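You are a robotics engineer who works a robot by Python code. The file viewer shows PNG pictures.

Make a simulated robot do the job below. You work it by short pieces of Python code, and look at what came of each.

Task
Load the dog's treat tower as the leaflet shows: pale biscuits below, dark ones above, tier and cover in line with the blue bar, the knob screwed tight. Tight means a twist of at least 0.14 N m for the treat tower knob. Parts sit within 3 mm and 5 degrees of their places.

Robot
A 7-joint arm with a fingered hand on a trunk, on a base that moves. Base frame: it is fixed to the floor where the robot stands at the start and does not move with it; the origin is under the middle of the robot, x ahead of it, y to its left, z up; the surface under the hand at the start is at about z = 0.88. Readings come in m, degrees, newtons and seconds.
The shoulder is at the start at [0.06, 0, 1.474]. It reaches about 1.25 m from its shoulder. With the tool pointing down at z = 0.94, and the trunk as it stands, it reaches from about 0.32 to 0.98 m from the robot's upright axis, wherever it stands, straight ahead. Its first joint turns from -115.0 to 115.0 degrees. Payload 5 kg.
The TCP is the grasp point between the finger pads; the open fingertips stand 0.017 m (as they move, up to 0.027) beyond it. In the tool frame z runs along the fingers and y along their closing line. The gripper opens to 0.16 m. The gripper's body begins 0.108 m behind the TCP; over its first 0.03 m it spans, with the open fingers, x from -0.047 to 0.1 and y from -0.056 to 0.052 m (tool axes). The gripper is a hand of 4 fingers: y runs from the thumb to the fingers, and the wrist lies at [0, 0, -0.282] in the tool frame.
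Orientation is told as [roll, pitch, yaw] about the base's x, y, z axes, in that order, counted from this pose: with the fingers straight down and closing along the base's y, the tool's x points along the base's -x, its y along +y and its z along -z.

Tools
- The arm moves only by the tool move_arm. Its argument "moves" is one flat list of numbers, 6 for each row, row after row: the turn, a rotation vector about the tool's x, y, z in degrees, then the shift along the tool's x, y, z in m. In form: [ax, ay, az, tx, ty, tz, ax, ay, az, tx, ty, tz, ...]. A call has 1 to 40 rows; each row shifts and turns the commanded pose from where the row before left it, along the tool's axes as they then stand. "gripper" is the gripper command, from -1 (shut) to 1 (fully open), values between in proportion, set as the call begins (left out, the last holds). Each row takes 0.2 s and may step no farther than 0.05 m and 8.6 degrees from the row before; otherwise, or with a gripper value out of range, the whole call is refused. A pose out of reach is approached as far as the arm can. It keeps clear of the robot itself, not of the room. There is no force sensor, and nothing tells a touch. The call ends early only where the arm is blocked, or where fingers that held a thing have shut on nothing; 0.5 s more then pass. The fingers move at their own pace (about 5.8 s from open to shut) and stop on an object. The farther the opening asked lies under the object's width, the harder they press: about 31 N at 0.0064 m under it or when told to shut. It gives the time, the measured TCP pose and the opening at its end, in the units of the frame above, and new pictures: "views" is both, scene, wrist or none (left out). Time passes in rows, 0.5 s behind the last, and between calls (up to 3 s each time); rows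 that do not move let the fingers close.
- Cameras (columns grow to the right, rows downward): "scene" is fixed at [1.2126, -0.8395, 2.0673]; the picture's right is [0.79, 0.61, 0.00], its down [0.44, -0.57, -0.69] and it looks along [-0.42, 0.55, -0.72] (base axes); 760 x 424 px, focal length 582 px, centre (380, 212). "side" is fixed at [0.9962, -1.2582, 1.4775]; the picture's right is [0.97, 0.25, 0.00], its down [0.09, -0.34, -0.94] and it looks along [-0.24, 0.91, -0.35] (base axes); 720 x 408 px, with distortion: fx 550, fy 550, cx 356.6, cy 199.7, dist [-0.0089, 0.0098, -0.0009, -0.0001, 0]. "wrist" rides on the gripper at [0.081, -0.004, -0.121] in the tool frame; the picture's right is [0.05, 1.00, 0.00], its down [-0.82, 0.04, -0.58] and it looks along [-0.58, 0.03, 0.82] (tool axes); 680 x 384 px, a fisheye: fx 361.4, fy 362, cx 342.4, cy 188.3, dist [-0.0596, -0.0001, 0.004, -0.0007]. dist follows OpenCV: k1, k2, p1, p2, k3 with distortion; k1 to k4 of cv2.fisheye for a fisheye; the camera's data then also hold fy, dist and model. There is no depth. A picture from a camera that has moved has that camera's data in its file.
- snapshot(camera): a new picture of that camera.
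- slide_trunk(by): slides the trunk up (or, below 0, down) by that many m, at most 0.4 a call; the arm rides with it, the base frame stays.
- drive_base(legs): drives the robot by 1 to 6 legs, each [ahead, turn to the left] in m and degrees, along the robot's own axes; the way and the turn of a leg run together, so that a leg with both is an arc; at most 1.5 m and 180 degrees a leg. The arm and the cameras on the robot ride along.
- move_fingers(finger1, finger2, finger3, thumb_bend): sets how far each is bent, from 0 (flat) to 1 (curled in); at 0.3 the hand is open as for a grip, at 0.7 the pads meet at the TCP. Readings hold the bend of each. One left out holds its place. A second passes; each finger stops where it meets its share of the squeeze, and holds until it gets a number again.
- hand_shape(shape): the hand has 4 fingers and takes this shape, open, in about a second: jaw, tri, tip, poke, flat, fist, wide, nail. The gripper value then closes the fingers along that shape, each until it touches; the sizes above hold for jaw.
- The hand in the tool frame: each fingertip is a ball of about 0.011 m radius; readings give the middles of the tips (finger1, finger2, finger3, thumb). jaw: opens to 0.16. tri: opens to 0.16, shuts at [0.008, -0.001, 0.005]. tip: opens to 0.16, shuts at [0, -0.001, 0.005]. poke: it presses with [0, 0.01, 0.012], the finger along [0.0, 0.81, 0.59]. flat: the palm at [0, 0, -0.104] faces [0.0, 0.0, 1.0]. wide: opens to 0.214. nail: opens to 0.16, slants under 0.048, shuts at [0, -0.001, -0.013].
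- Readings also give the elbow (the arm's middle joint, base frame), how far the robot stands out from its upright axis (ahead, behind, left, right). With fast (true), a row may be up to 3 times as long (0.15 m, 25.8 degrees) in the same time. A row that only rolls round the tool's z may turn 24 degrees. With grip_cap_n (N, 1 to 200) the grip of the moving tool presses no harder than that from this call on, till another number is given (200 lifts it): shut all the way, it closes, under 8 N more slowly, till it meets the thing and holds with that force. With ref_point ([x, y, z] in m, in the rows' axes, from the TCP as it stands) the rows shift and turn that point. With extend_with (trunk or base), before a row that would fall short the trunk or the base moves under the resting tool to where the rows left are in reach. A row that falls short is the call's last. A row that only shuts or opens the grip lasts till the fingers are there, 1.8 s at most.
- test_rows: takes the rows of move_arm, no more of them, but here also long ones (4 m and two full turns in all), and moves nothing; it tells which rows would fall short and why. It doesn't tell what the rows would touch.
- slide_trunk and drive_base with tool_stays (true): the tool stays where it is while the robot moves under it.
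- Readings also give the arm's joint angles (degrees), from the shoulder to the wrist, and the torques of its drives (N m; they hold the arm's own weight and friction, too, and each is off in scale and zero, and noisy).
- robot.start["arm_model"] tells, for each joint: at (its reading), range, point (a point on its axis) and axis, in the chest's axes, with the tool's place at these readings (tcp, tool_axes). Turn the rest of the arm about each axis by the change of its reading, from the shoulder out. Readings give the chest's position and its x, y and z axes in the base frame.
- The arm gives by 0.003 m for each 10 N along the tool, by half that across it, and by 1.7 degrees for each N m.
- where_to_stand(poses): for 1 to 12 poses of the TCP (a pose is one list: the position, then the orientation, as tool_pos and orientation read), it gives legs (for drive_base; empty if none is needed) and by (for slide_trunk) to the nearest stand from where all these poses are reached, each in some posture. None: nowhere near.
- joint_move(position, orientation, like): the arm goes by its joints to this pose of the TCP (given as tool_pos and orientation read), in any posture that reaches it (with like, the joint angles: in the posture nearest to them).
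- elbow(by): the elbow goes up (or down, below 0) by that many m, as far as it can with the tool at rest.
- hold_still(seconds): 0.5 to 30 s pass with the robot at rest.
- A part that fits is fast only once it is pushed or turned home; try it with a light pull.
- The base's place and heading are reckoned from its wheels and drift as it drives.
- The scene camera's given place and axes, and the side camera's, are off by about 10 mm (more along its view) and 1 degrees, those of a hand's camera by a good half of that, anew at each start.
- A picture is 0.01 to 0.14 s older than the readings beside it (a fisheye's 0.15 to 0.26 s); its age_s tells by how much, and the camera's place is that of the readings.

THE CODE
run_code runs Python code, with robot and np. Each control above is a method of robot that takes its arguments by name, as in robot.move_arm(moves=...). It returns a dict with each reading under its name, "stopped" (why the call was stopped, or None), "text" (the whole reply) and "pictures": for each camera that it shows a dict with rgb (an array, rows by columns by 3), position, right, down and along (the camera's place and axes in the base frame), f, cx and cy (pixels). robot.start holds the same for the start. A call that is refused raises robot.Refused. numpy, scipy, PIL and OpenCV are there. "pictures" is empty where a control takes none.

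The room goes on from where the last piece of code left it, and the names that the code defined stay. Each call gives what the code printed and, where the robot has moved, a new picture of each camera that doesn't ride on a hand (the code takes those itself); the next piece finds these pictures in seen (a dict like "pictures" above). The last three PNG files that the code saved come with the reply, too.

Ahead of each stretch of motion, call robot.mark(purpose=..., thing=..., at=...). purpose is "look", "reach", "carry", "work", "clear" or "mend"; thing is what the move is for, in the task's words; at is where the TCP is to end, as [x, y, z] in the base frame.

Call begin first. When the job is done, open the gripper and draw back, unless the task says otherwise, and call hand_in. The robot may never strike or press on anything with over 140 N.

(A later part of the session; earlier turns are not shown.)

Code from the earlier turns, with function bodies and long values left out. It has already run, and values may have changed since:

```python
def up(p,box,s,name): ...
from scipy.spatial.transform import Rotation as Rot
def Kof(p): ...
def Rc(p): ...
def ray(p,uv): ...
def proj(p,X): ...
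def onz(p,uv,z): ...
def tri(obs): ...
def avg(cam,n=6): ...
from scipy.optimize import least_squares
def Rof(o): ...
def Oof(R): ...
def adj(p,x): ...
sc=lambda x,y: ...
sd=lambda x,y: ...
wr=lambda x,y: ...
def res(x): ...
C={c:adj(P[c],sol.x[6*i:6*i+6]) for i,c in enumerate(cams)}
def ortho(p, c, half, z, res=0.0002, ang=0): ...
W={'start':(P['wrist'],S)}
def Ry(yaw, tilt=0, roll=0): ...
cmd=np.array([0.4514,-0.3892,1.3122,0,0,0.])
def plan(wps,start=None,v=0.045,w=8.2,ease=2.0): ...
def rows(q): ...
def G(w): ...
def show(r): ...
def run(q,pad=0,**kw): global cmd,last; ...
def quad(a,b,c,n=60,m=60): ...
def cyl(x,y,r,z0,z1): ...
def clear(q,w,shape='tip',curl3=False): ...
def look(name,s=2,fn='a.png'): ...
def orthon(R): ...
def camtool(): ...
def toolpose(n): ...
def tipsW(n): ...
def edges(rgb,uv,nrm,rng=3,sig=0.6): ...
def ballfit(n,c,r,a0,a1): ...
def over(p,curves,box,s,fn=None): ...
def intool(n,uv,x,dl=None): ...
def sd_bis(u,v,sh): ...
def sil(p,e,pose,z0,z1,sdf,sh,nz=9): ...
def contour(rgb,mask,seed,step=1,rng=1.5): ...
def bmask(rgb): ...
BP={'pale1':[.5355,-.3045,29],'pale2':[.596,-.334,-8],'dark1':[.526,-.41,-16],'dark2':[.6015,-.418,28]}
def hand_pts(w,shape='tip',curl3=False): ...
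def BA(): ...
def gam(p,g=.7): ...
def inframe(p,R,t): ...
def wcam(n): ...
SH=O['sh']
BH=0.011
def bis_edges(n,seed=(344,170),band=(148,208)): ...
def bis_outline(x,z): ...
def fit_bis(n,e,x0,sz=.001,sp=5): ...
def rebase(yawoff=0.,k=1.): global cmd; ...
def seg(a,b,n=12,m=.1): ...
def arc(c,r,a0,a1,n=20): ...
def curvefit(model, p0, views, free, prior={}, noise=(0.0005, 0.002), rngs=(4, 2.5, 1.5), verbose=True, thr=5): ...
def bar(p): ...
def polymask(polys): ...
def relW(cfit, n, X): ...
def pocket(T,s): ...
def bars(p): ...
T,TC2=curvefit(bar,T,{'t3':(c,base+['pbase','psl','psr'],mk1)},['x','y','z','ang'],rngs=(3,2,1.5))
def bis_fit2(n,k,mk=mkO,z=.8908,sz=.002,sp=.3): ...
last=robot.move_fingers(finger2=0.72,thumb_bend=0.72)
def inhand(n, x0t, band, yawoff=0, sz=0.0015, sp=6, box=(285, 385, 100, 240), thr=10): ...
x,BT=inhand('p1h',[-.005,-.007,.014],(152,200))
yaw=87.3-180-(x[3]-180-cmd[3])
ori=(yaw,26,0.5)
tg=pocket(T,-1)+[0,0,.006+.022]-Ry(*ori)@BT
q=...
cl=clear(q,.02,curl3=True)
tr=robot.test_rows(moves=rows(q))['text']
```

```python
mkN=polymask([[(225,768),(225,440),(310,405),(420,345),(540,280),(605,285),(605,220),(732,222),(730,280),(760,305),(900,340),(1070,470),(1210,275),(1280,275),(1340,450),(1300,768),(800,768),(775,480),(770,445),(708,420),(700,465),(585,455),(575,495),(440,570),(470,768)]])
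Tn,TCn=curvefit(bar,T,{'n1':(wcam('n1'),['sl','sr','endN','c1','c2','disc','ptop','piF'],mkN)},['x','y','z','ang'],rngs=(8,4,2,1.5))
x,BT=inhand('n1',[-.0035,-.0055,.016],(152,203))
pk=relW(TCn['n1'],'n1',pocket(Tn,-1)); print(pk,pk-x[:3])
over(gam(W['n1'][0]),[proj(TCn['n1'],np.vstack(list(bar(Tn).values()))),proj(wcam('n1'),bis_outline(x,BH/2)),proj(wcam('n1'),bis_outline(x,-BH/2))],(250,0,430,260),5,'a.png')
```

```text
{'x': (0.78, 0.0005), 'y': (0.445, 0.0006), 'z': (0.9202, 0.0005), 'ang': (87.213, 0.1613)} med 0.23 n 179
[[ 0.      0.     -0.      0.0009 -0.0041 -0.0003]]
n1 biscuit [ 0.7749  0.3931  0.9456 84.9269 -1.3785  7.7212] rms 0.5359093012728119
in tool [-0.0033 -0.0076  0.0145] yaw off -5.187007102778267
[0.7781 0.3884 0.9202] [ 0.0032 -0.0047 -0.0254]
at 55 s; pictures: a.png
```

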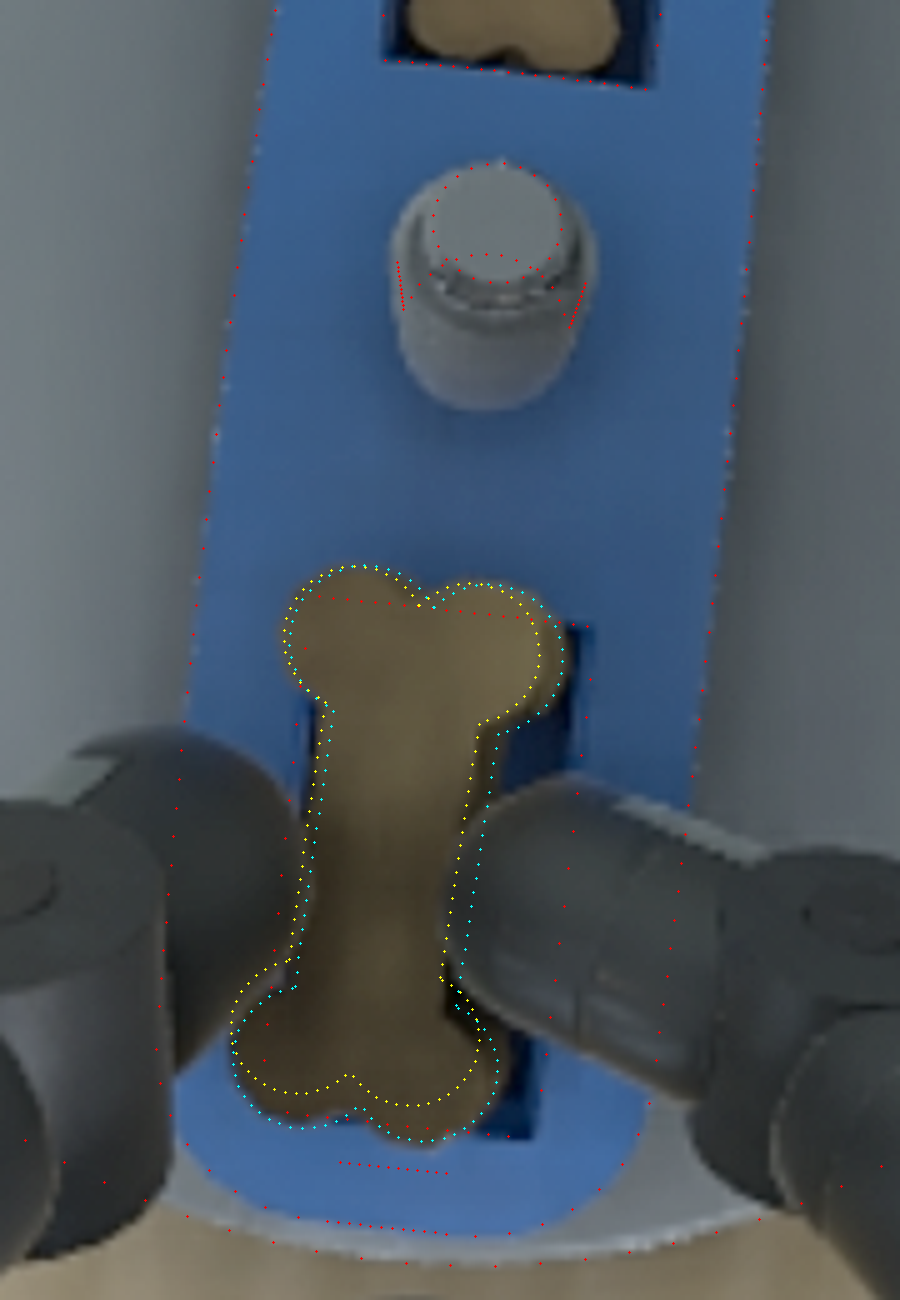

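```python
def fit_bis(n,e,x0,sz=.001,sp=5):
    c=wcam(n); x0=np.array(x0,float)
    def f(x):
        R=Rot.from_euler('ZYX',x[3:6],degrees=True).as_matrix()
        return np.r_[sil(inframe(c,R,x[:3]),e,[0,0,0],-BH/2,BH/2,sd_bis,SH),(x[2]-x0[2])/sz,(x[4]-x0[4])/sp,(x[5]-x0[5])/sp]
    s=least_squares(f,x0,loss='soft_l1',x_scale=[.001]*3+[1]*3); print(n,'biscuit',s.x,'rms',np.median(np.abs(s.fun))); return s.x
def inhand(n,x0t,band,yawoff=0,roll=0,sz=.0015,sp=6,box=(285,385,100,240),thr=10):
    w=W[n][0]; f=w['rgb'].astype(float); m=(f[...,0]-f[...,2]>thr); reg=np.zeros_like(m); reg[box[2]:box[3],box[0]:box[1]]=1
    R,p=toolpose(n); X=p+R@np.array(x0t); e=contour(w['rgb'],m&reg,proj(wcam(n),X)); e=e[(e[:,1]<band[0])|(e[:,1]>band[1])]
    x=fit_bis(n,e,[*X,cmd[3]+180+yawoff,0,roll],sz,sp); print('in tool',R.T@(x[:3]-p),'yaw off',x[3]-180-cmd[3]); return x,R.T@(x[:3]-p)
x,BT=inhand('n1',[-.0035,-.0055,.016],(152,203),-4,-15)
ori=(cmd[3]+87.2-x[3],26,5.5)
Xb=cmd[:3]+Ry(*cmd[3:])@BT+(pk+[0,0,.007]-x[:3]); tg=Xb-Ry(*ori)@BT; print(tg,ori)
Rb=Ry(*ori)@Ry(*cmd[3:]).T@Rot.from_euler('ZYX',x[3:6],degrees=True).as_matrix(); eb=Rot.from_matrix(Rb).as_euler('ZYX',degrees=True); print(eb)
run(plan([(*(tg+[0,0,.006]),*ori),(*tg,*ori)],v=.008),pad=2); w=look('n2'); up(gam(w),(250,70,440,290),5,'b.png'); up(avg('side'),(390,140,470,210),10,'c.png')
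```

```text
n1 biscuit [  0.7756   0.393    0.9446  85.3853   1.0092 -11.1188] rms 0.327908097891427
in tool [-0.0039 -0.0068  0.0153] yaw off -4.7286039856948605
[0.7883 0.3848 0.9455] (np.float64(-88.07139601430514), 26, 5.5)
[89.483   1.2905 -6.633 ]
t 56.9 pos [0.7861, 0.3846, 0.9449] ori [-5.3, 25.9, -88.1] err mm [-2.2 -0.2 -0.6] deg [-0.09 -0.18 -0.12] w 0.1403 stop None
  tips [[0.029, 0.1247, -0.015], [-0.0002, 0.0075, 0.0042], [-0.03, -0.0258, -0.0463], [-0.0003, -0.0264, 0.0063]] bend [0.01, 0.71, 0.97, 0.65] 
  q [-21.7, 77.1, -4.5, 67.2, 48.0, 43.3, -20.3] tq [2.67, -40.25, -1.03, -6.01, 0.44, 0.24, -0.12] elbow [0.5218, 0.1767, 1.5428] chest [0.0003, -0.0003, 1.4747]
at 57 s; pictures: scene, side, a.png, b.png, c.png
```

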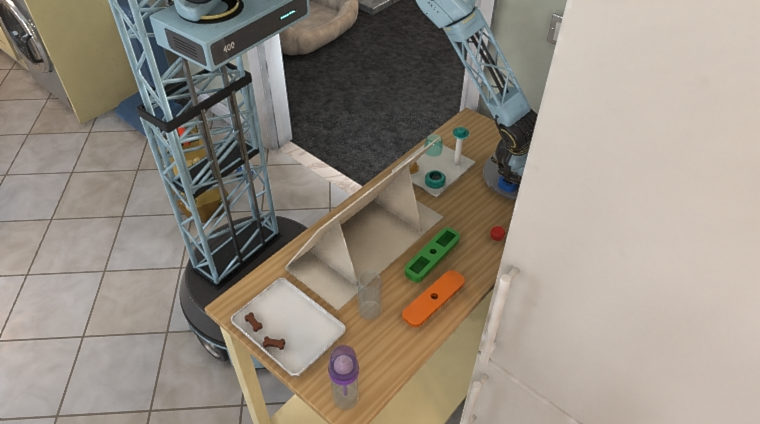

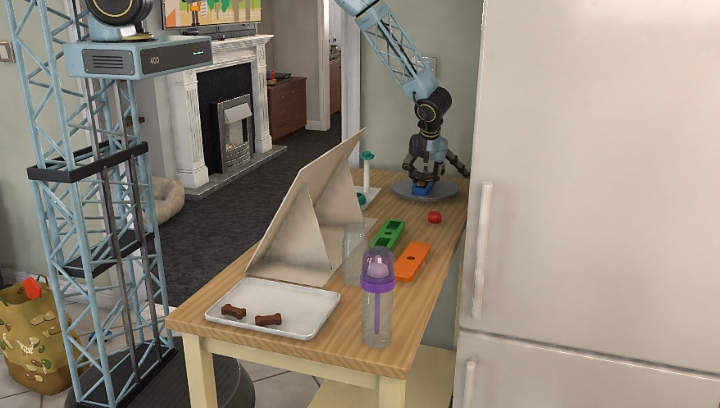

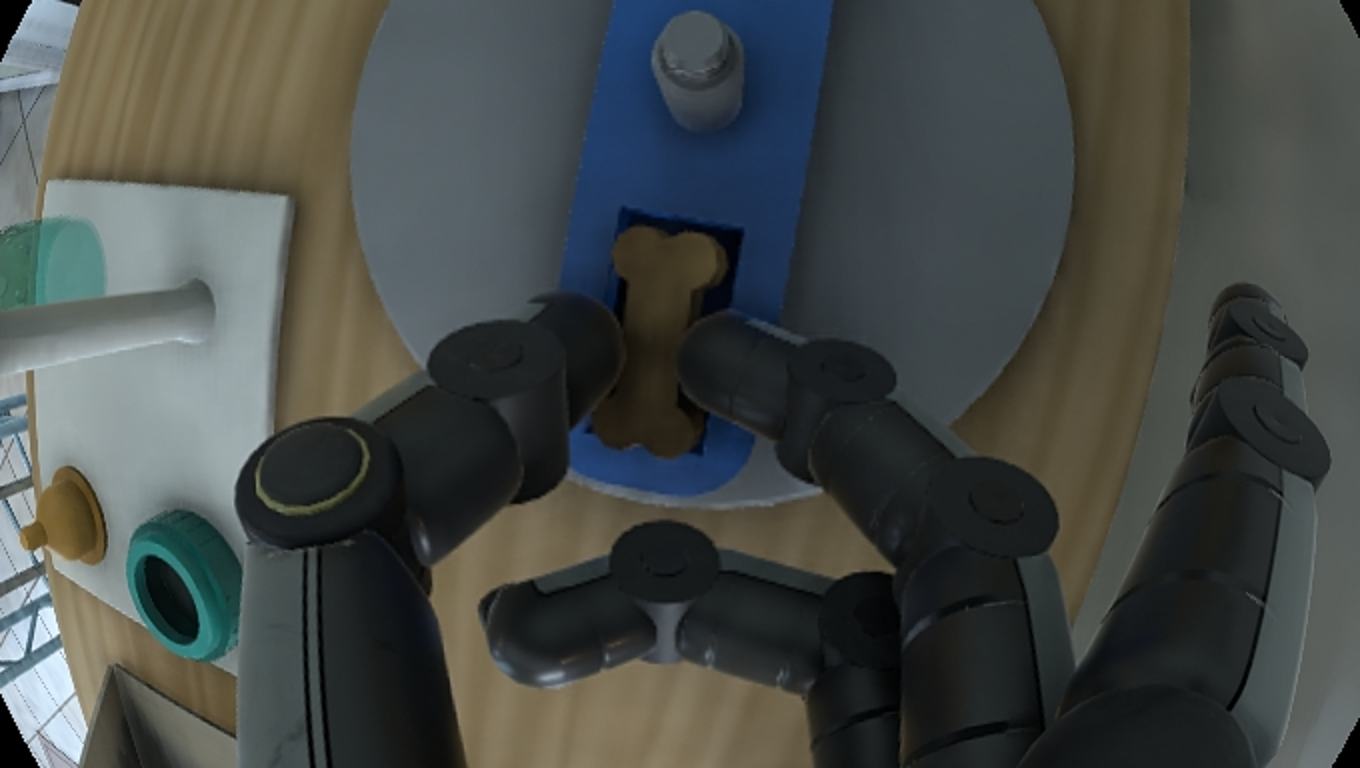

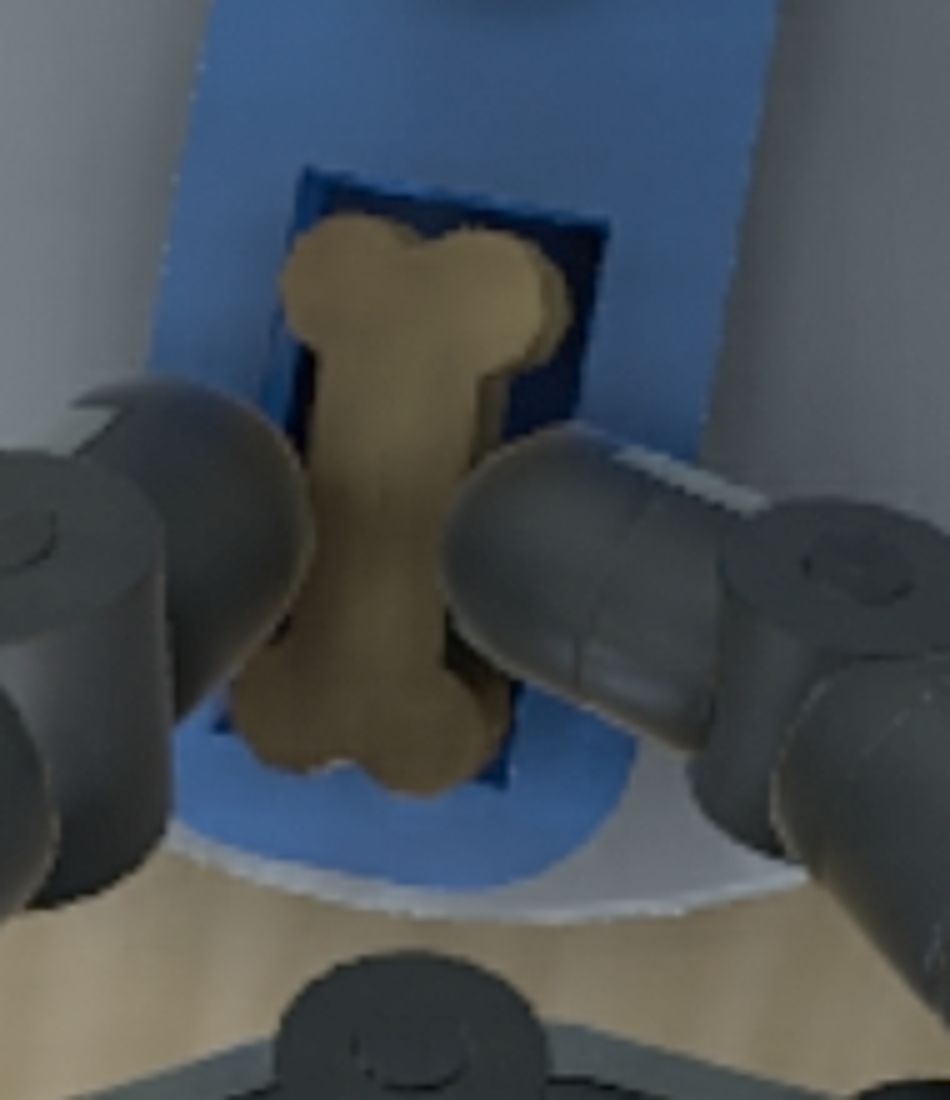

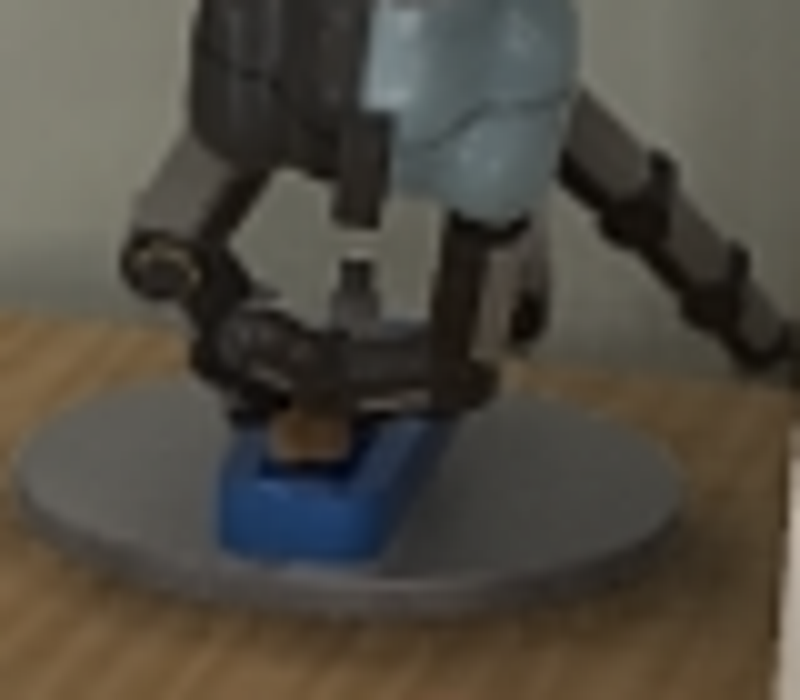

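```python
Tn,TCn=curvefit(bar,Tn,{'n2':(wcam('n2'),['sl','sr','endN','c2','disc','ptop','piN','prN'],mkN)},['x','y','z','ang','a'],rngs=(5,3,2,1.5))
x,BT=inhand('n2',[-.0039,-.0068,.0153],(152,203),-2.5,-7)
cn=onz(TCn['n2'],np.array([[303,166],[611,221],[212,731],[506,787]])/5-.5+[250,70],Tn['z']); print(cn,cn.mean(0))
pk=relW(TCn['n2'],'n2',cn.mean(0)); print(pk,pk-x[:3])
ori=(cmd[3]+87.2-x[3],26,5.5); d=pk-x[:3]; d[2]=-.0015
assert np.abs(d).max()<.004 and abs(87.2-x[3])<4
tg=cmd[:3]+Ry(*cmd[3:])@BT+d-Ry(*ori)@BT
run(np.array([cmd,[*tg,*ori]]),pad=1); w=look('n3'); up(gam(w),(250,70,440,290),5,'b.png')
```

```text
{'x': (0.78, 0.0005), 'y': (0.445, 0.0006), 'z': (0.9196, 0.0005), 'ang': (87.2556, 0.1553), 'a': (0.0298, 0.0001)} med 0.27 n 164
[[-0.      0.      0.      0.001  -0.0017 -0.0003]]
n2 biscuit [ 0.7779  0.3874  0.9278 89.4543  0.4465 -7.2718] rms 0.29165008176654167
in tool [-0.0047 -0.0065  0.0174] yaw off -2.4742853513727994
[[0.764  0.4168 0.9196]
 [0.7932 0.4152 0.9196]
 [0.7615 0.362  0.9196]
 [0.7905 0.3607 0.9196]] [0.7773 0.3887 0.9196]
[0.7776 0.3885 0.9196] [-0.0003  0.0012 -0.0082]
t 57.4 pos [0.7868, 0.3874, 0.9424] ori [-5.3, 25.8, -90.0] err mm [-1.   1.8 -1.6] deg [-0.2  -0.18  0.24] w 0.1403 stop None
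  tips [[0.029, 0.1247, -0.015], [-0.0002, 0.0075, 0.0042], [-0.03, -0.0258, -0.0463], [-0.0003, -0.0264, 0.0063]] bend [0.01, 0.71, 0.97, 0.65] 
  q [-21.7, 76.8, -4.3, 68.1, 48.9, 42.0, -19.4] tq [3.96, -40.66, -0.95, -5.88, 0.54, 0.12, -0.23] elbow [0.5244, 0.1812, 1.5439] chest [0.0002, -0.0002, 1.4747]
at 57 s; pictures: scene, side, a.png, b.png
```

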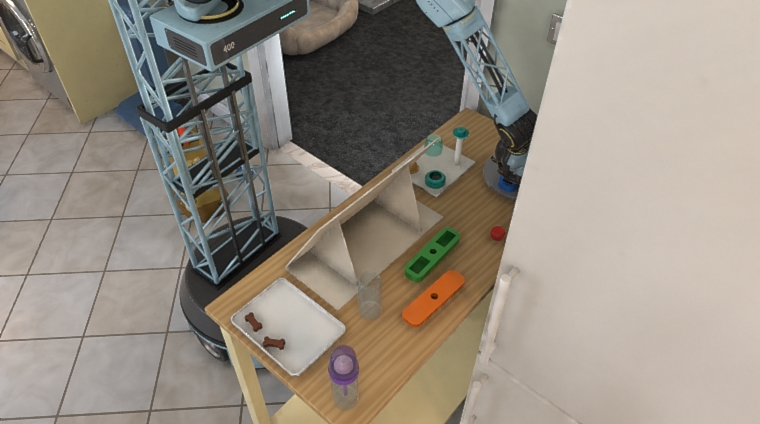

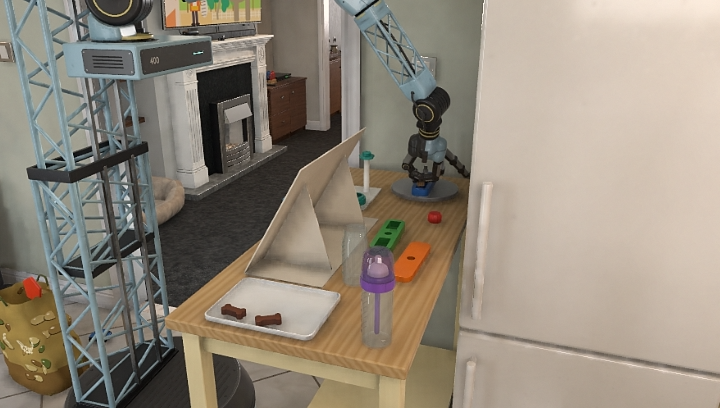

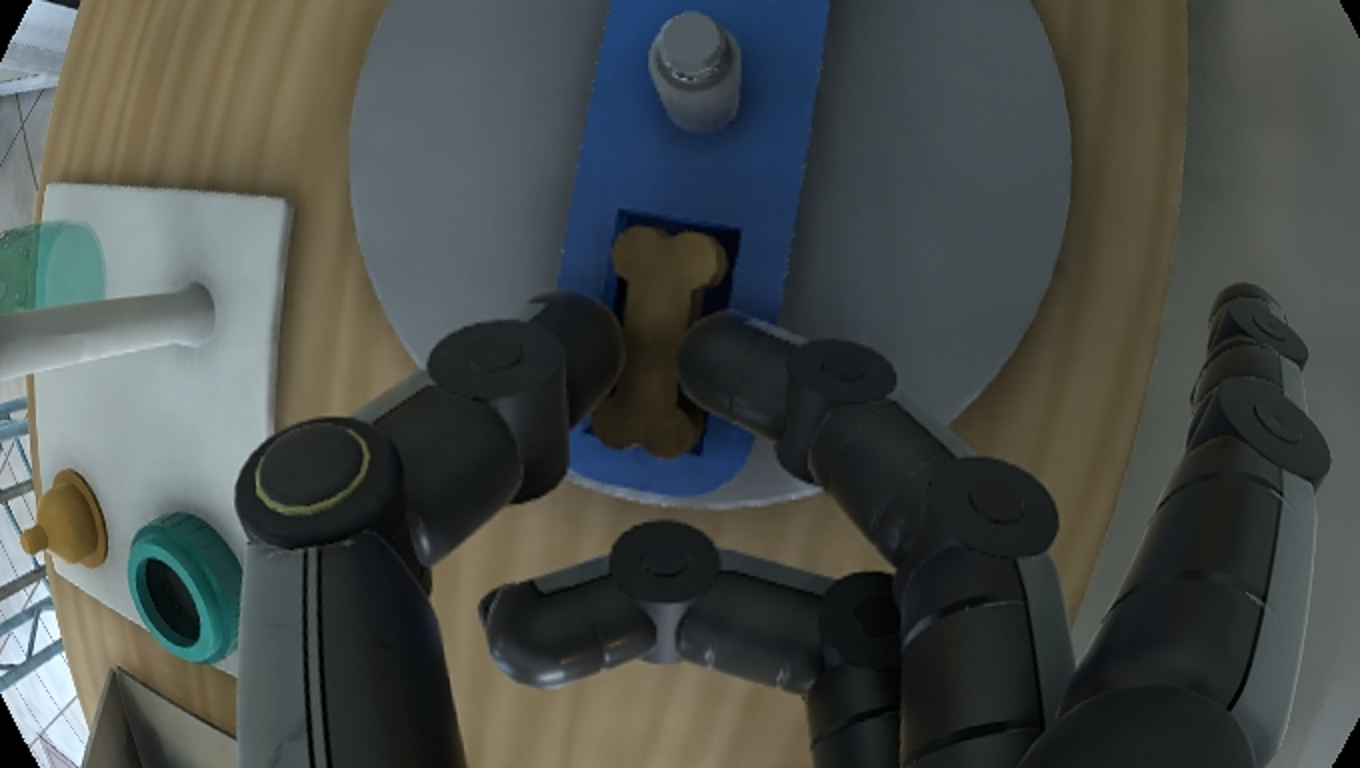

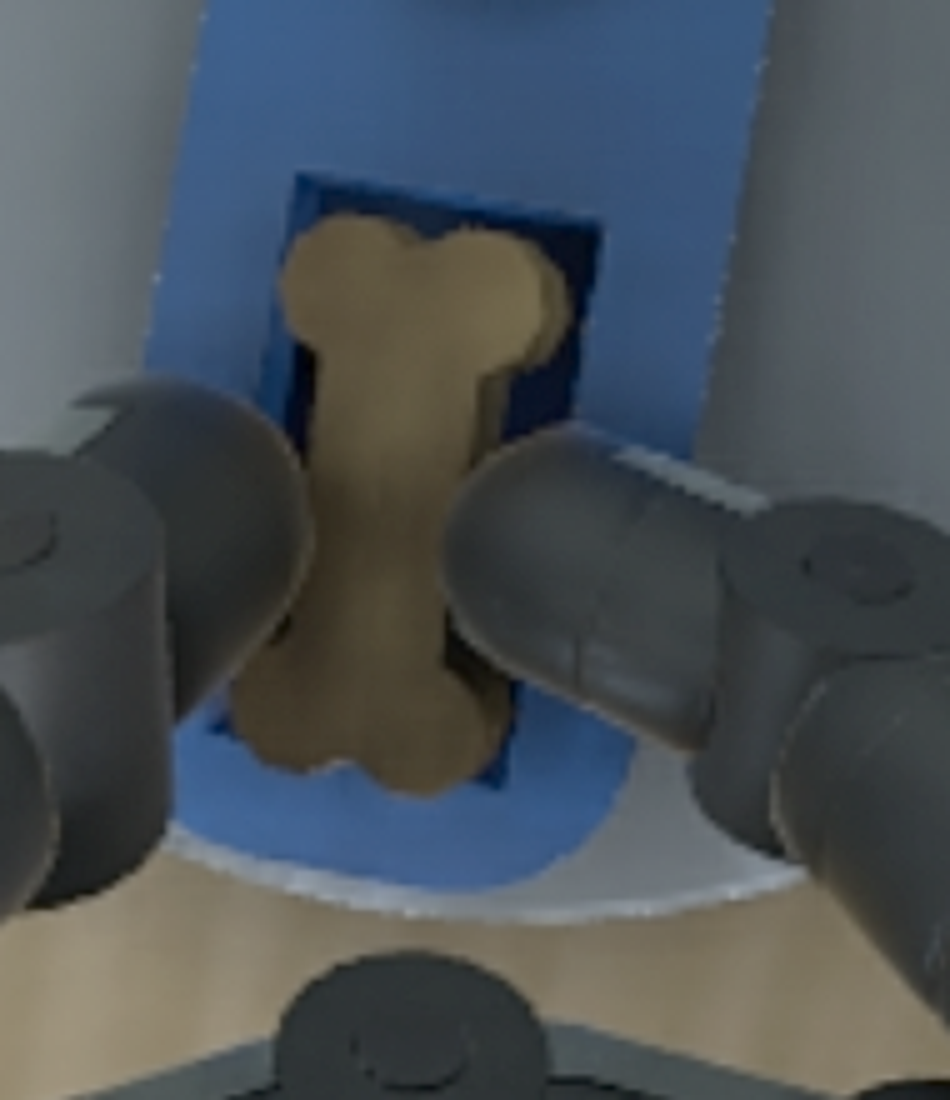

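```python
last=robot.hold_still(seconds=.5); show(last); w=look('n3'); up(gam(w),(250,70,440,290),5,'b.png')
Tn,TCn=curvefit(bar,Tn,{'n3':(wcam('n3'),['sl','sr','endN','c2','disc','ptop','piN','prN'],mkN)},['x','y','z','ang'],rngs=(5,3,2,1.5))
x,BT=inhand('n3',[-.0039,-.0068,.0153],(152,203),-2.5,-7)
pk=relW(TCn['n3'],'n3',pocket(Tn,-1)); d=pk-x[:3]; print(d)
if np.abs(d[:2]).max()<.0013 and abs(x[3]-Tn['ang'])<1.5:
    robot.mark(purpose='clear',thing='pale biscuit',at=[float(v) for v in cmd[:3]])
    last=robot.move_fingers(finger2=0.67,thumb_bend=0.61); show(last); w=look('n4'); up(gam(w),(250,70,440,290),5,'c.png')
```

```text
t 57.9 pos [0.7872, 0.3872, 0.9424] ori [-5.3, 25.8, -90.0] err mm [-0.6  1.6 -1.6] deg [-0.2  -0.18  0.24] w 0.1403 stop None
  tips [[0.029, 0.1247, -0.015], [-0.0002, 0.0075, 0.0042], [-0.03, -0.0258, -0.0463], [-0.0003, -0.0264, 0.0063]] bend [0.01, 0.71, 0.97, 0.65] 
  q [-21.7, 76.8, -4.3, 68.1, 48.9, 41.9, -19.4] tq [2.99, -39.81, -0.76, -5.06, 0.47, 0.14, -0.18] elbow [0.5244, 0.1812, 1.5439] chest [0.0004, -0.0003, 1.4747]
{'x': (0.7806, 0.0005), 'y': (0.4449, 0.0006), 'z': (0.9195, 0.0005), 'ang': (87.3566, 0.1535)} med 0.28 n 153
[[-0.      0.     -0.     -0.0001 -0.0029 -0.0003]]
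n3 biscuit [ 0.7787  0.3889  0.9274 87.161  -0.6794 -6.4161] rms 0.36866034581382223
in tool [-0.005  -0.0072  0.015 ] yaw off -2.5132692885869403
[-0.0002 -0.0006 -0.0079]
t 59.1 pos [0.7872, 0.3872, 0.9424] ori [-5.3, 25.8, -90.0] err mm [-0.6  1.6 -1.6] deg [-0.2  -0.18  0.24] w 0.1451 stop None
  tips [[0.029, 0.1247, -0.015], [-0.0002, 0.0147, 0.0058], [-0.0299, -0.0265, -0.0495], [-0.0004, -0.0301, 0.0046]] bend [0.01, 0.67, 0.99, 0.61] 
  q [-21.7, 76.8, -4.3, 68.1, 48.9, 41.9, -19.4] tq [3.21, -39.98, -0.4, -5.63, 0.51, 0.08, -0.17] elbow [0.5244, 0.1812, 1.5439] chest [0.0004, -0.0003, 1.4747]
at 59 s; pictures: scene, side, b.png, a.png, c.png
```

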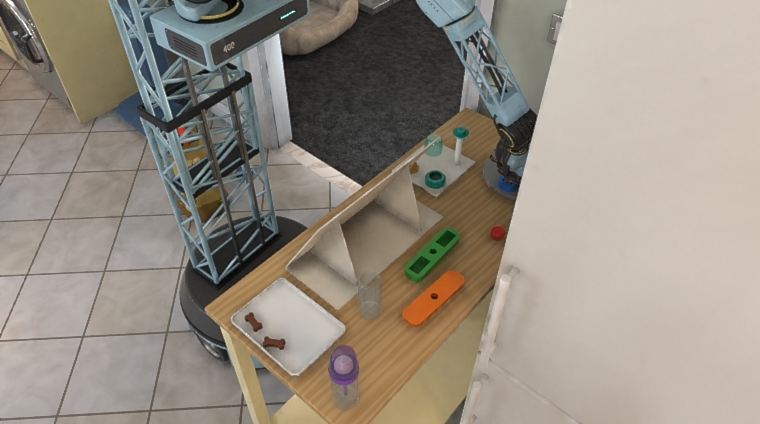

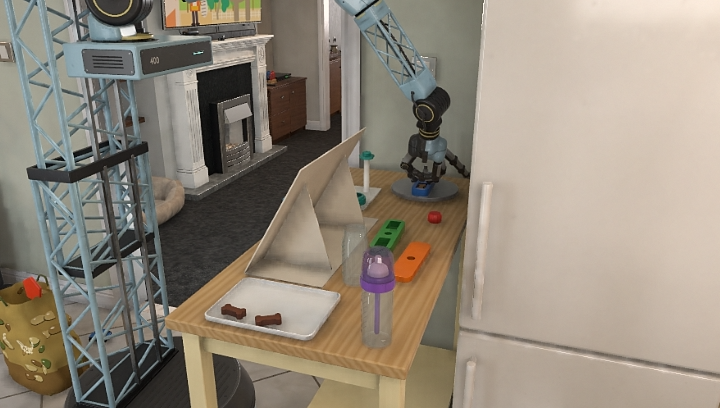

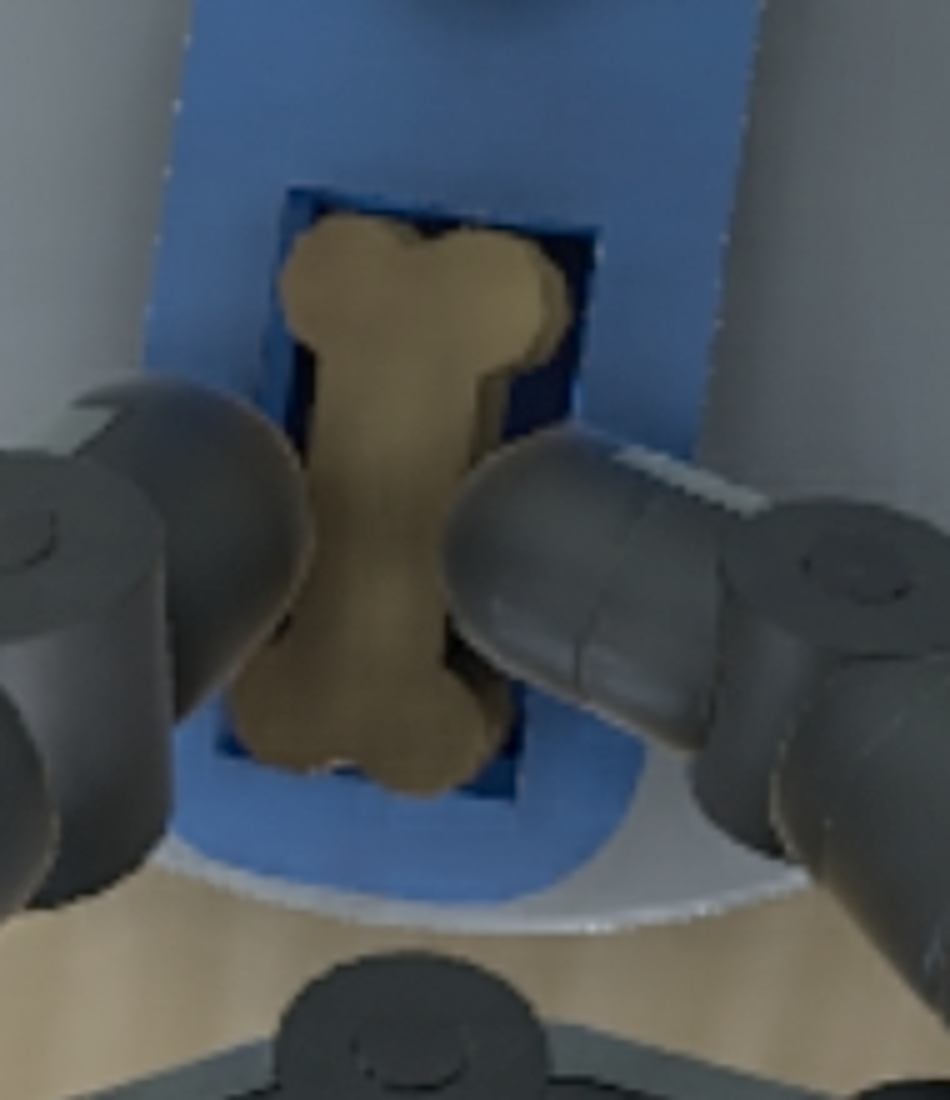

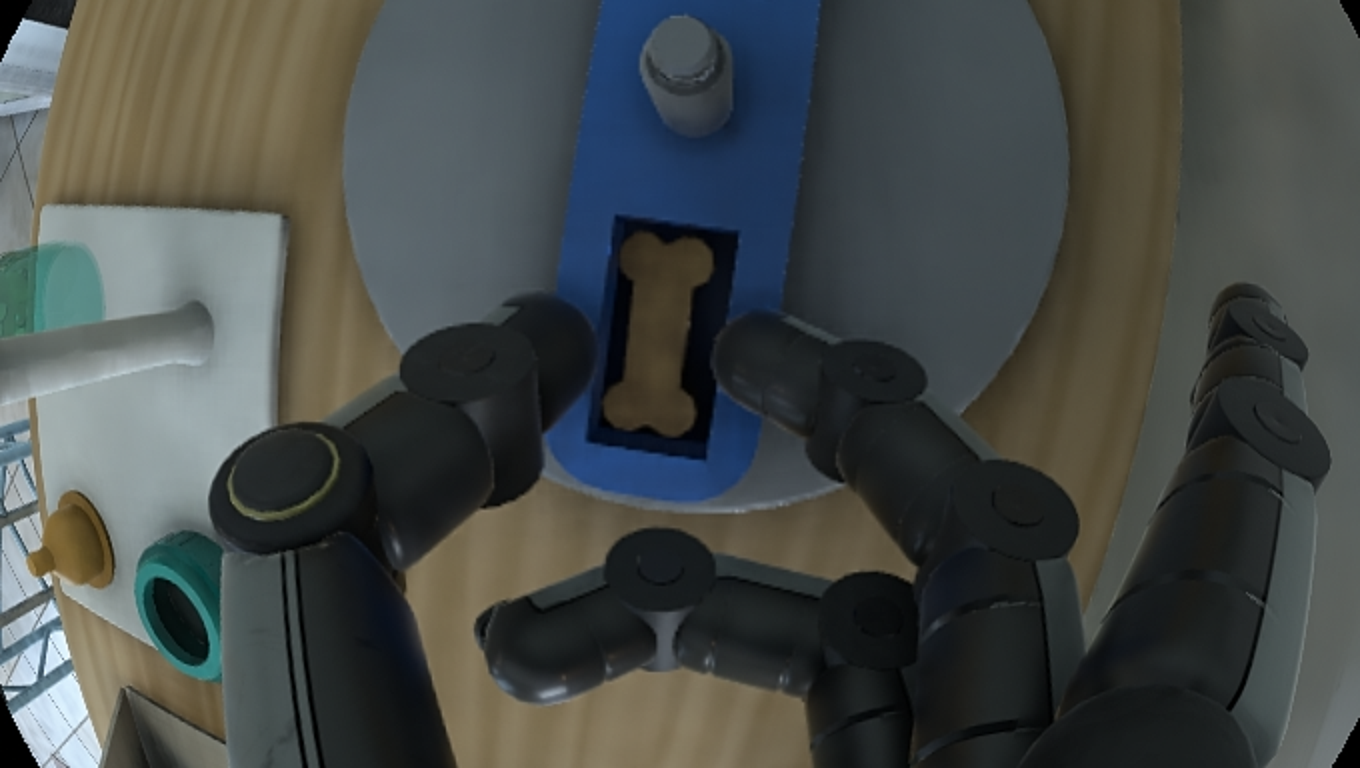

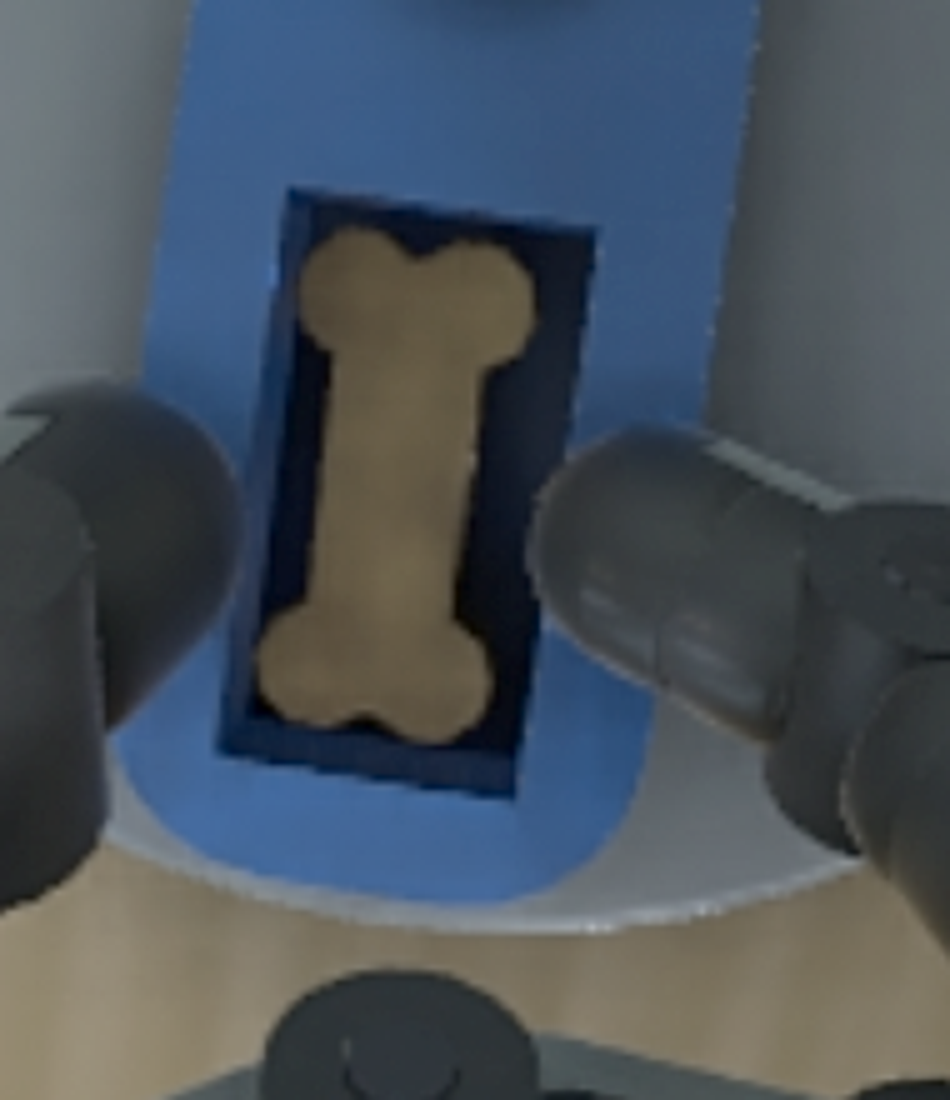

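```python
T['a']=.0297; T['b']=.0838
TB={k:T[k] for k in['L','W','a','b','pw','rc']}
Gm=dict(TB,x=.743,y=.031,z=.898,ang=86,h=.019,rh=.009); Om=dict(TB,x=.822,y=-.08,z=.891,ang=80,h=.011,rh=.009)
Gm,GC=curvefit(bar,Gm,{'scene':(C['scene'],['sl','endF','hole','plF','plN','prF','prN','poF','poN','piF','piN'],None),'side':(C['side'],['sl','endF','hole','plF','prF','poF','piF','piN'],None)},['x','y','z','ang','rh'],noise=(1e-4,3e-4),rngs=(3,2,1.5,1))
Om,OC=curvefit(bar,Om,{'scene':(C['scene'],['sl','endF','hole','c3','c1'],None),'side':(C['side'],['sl','endF','hole','c3'],None)},['x','y','z','ang','rh'],noise=(1e-4,3e-4),rngs=(3,2,1.5,1))
a=over(C['scene'],[proj(GC['scene'],np.vstack(list(bar(Gm).values()))),proj(OC['scene'],np.vstack(list(bar(Om).values())))],(385,215,515,335),7,'a.png')
st=tri([(C['scene'],sc(773,490)[1]),(C['side'],sd(813,457)[1])]); st2=tri([(C['scene'],sc(727,262)[1]),(C['side'],sd(745,185)[1])]); print(st,st2)
```

```text
{'x': (0.7423, 0.0006), 'y': (0.0307, 0.0013), 'z': (0.8976, 0.001), 'ang': (87.5651, 0.1806), 'rh': (0.0087, 0.0003)} med 0.04 n 394
[[ 0.      0.      0.     -0.0002 -0.      0.    ]
 [-0.     -0.      0.      0.0002 -0.     -0.    ]]
{'x': (0.8208, 0.0005), 'y': (-0.0806, 0.0012), 'z': (0.8904, 0.001), 'ang': (83.1504, 0.2287), 'rh': (0.0093, 0.0003)} med 0.11 n 232
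[[ 0.      0.      0.     -0.0002  0.0001  0.    ]
 [-0.     -0.      0.      0.0001 -0.0001  0.    ]]
(array([0.6682, 0.0773, 0.8941]), [array([-1.2, -0.9]), array([1.4, 0.6])]) (array([0.6088, 0.0962, 1.0776]), [array([1.1, 0.9]), array([-1.3, -0.6])])
at 59 s; pictures: a.png
```

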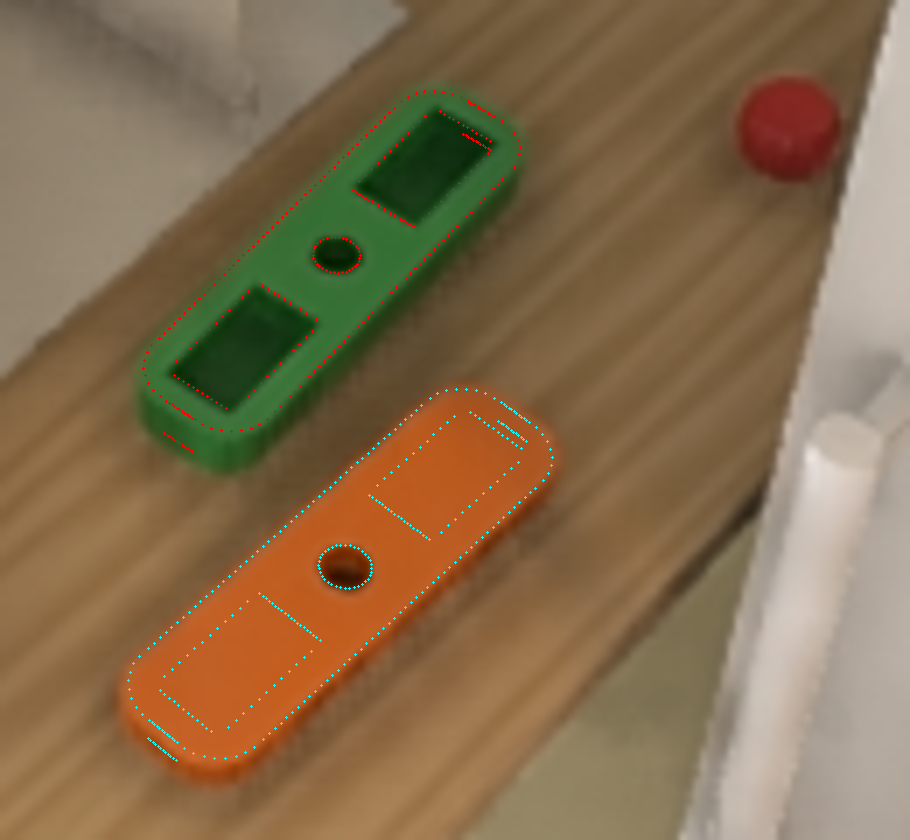

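```python
robot.mark(purpose='reach',thing='green tier',at=[0.743,0.031,0.908])
CMD_NEAR=cmd.copy()
q=plan([(0.787,0.37,0.985,-90.5,22,4),(0.772,0.22,1.03,-92.4,0,0)]); print(len(q),clear(q,.025,curl3=True),clear(q[-1:],.16,'jaw'))
run(q)
last=robot.hand_shape(shape='jaw'); show(last); w=look('g0')
```

```text
8 {'leaflet': (0.068, 7, (-0.037, -0.046, -0.114)), 'fridge': (0.057, 1, (0.03, 0.124, -0.014))} {'leaflet': (0.068, 0, (-0.037, -0.046, -0.114))}
t 60.9 pos [0.7716, 0.2199, 1.0301] ori [0.1, 0.0, -92.2] err mm [-0.4 -0.1  0.1] deg [-0.  -0.1  0.2] w 0.1448 stop None
  tips [[0.029, 0.1247, -0.015], [0.0002, 0.0152, 0.0075], [-0.0297, -0.0247, -0.0521], [-0.0004, -0.0301, 0.0046]] bend [0.01, 0.67, 1.0, 0.61] 
  q [-33.1, 64.3, -24.1, 86.0, 36.9, 37.6, -6.3] tq [1.53, -37.01, -6.41, -4.51, -0.22, -0.37, -0.17] elbow [0.4587, 0.2416, 1.6538] chest [0.0003, -0.0006, 1.4743]
t 61.8 pos [0.7717, 0.2201, 1.0298] ori [0.1, -0.2, -92.2] err mm [-0.3  0.1 -0.2] deg [-0.2  -0.09  0.2 ] w 0.159 stop None
  tips [[0.03, 0.0915, 0.0069], [0.0014, 0.0861, 0.0076], [-0.0306, 0.0807, 0.0088], [0.0001, -0.0906, 0.0047]] bend [0.29, 0.32, 0.35, 0.31] 
  q [-33.3, 64.4, -24.2, 85.9, 36.7, 37.8, -6.1] tq [2.29, -37.25, -6.52, -3.69, -0.1, -0.41, -0.1] elbow [0.4614, 0.2406, 1.6512] chest [0.0004, -0.0002, 1.4743]
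at 62 s; pictures: scene, side, a.png
```

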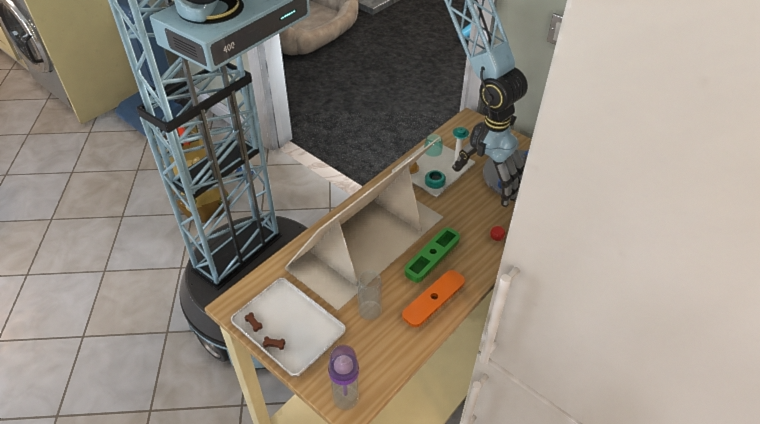

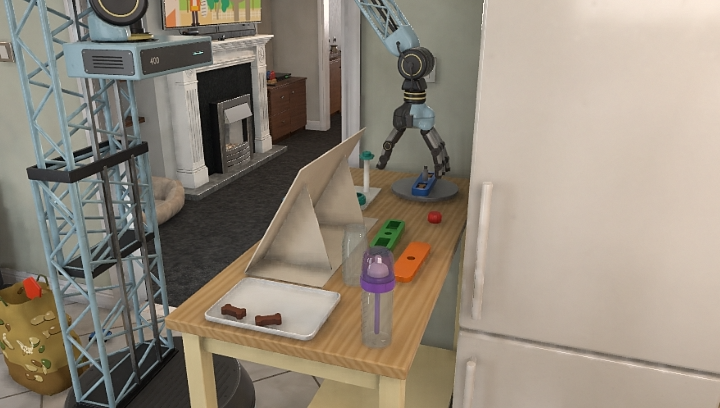

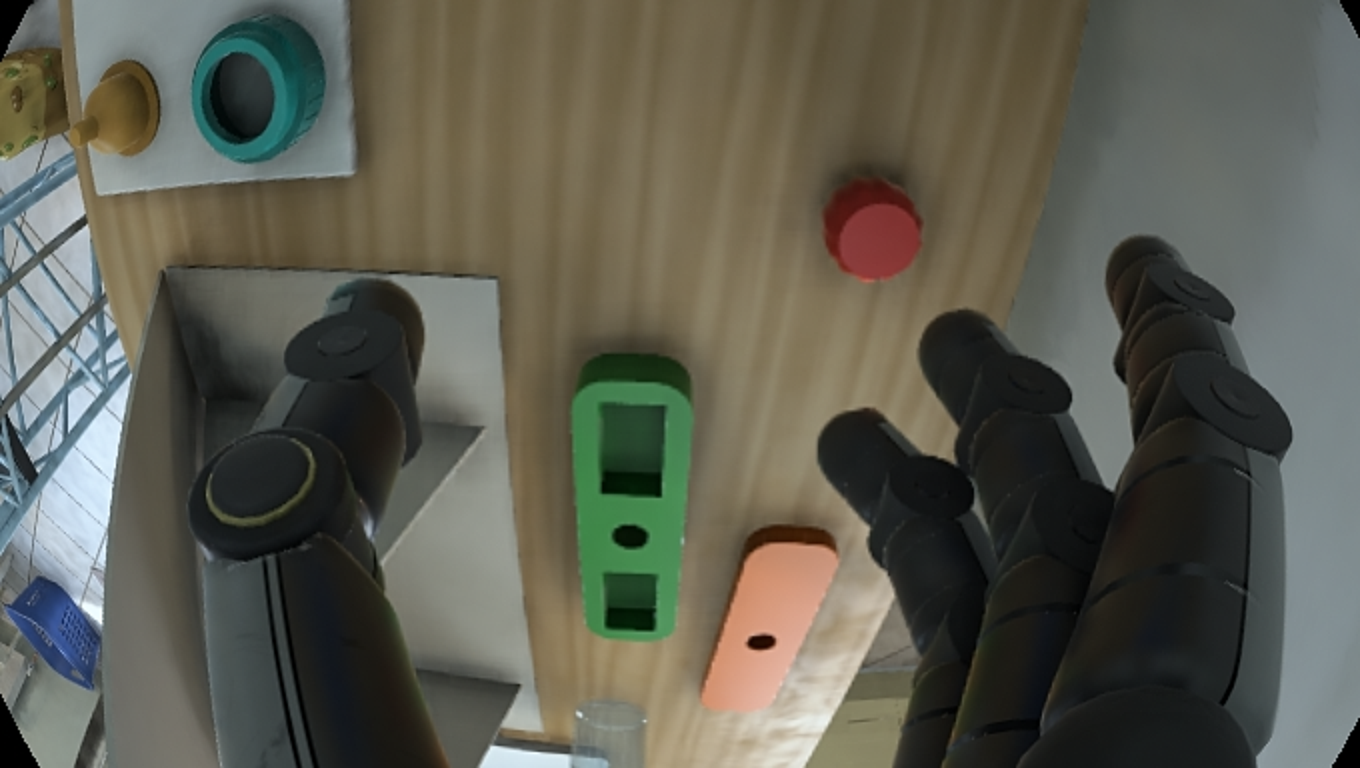

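```python
c=wcam('g0'); X=onz(c,(630/2-.5,537/2-.5),.902); print(X,onz(c,(761/2-.5,642/2-.5),.895),onz(c,(877/2-.5,241/2-.5),.904))
allc=['sl','sr','endF','endN','hole','plF','plN','prF','prN','poF','poN','piF','piN','c1','c2','c3','c4']
G0,GC0=curvefit(bar,dict(Gm,x=X[0],y=X[1],z=.902),{'g0':(c,allc+['endbF'],None)},['x','y','z','ang','rh','h'],rngs=(3,2,1.5))
q=plan([(G0['x']+.004,.06,1.0,-92.5),(G0['x'],.031,.95,-92.5)],v=.017); print(len(q),clear(q,.12,'jaw'))
run(q,pad=2,gripper=G(.072)); w=look('g1')
```

```text
[0.7464 0.0271 0.902 ] [ 0.8244 -0.0807  0.895 ] [0.8444 0.1938 0.904 ]
{'x': (0.747, 0.0009), 'y': (0.0328, 0.0006), 'z': (0.9065, 0.001), 'ang': (87.6952, 0.1341), 'rh': (0.009, 0.0001), 'h': (304079.6953, 0.0)} med 0.21 n 310
[[ 0.     -0.      0.      0.001  -0.0001 -0.    ]]
17 {'leaflet': (0.053, 13, (0.037, -0.046, -0.157))}
t 65.6 pos [0.7476, 0.0306, 0.948] ori [0.1, -0.2, -92.2] err mm [ 0.6 -0.4 -2. ] deg [-0.2  -0.09  0.3 ] w 0.0721 stop None
  tips [[0.0298, 0.0454, 0.0057], [-0.0001, 0.0463, 0.0067], [-0.0297, 0.0463, 0.0071], [0.0003, -0.0484, 0.0042]] bend [0.52, 0.52, 0.52, 0.52] 
  q [-16.1, 67.7, -18.5, 92.1, 39.9, 26.9, -25.6] tq [2.72, -35.95, -5.44, -1.96, 0.01, -0.47, -0.03] elbow [0.5237, 0.1202, 1.626] chest [-0.0003, -0.0002, 1.4743]
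at 66 s; pictures: scene, side, a.png
```

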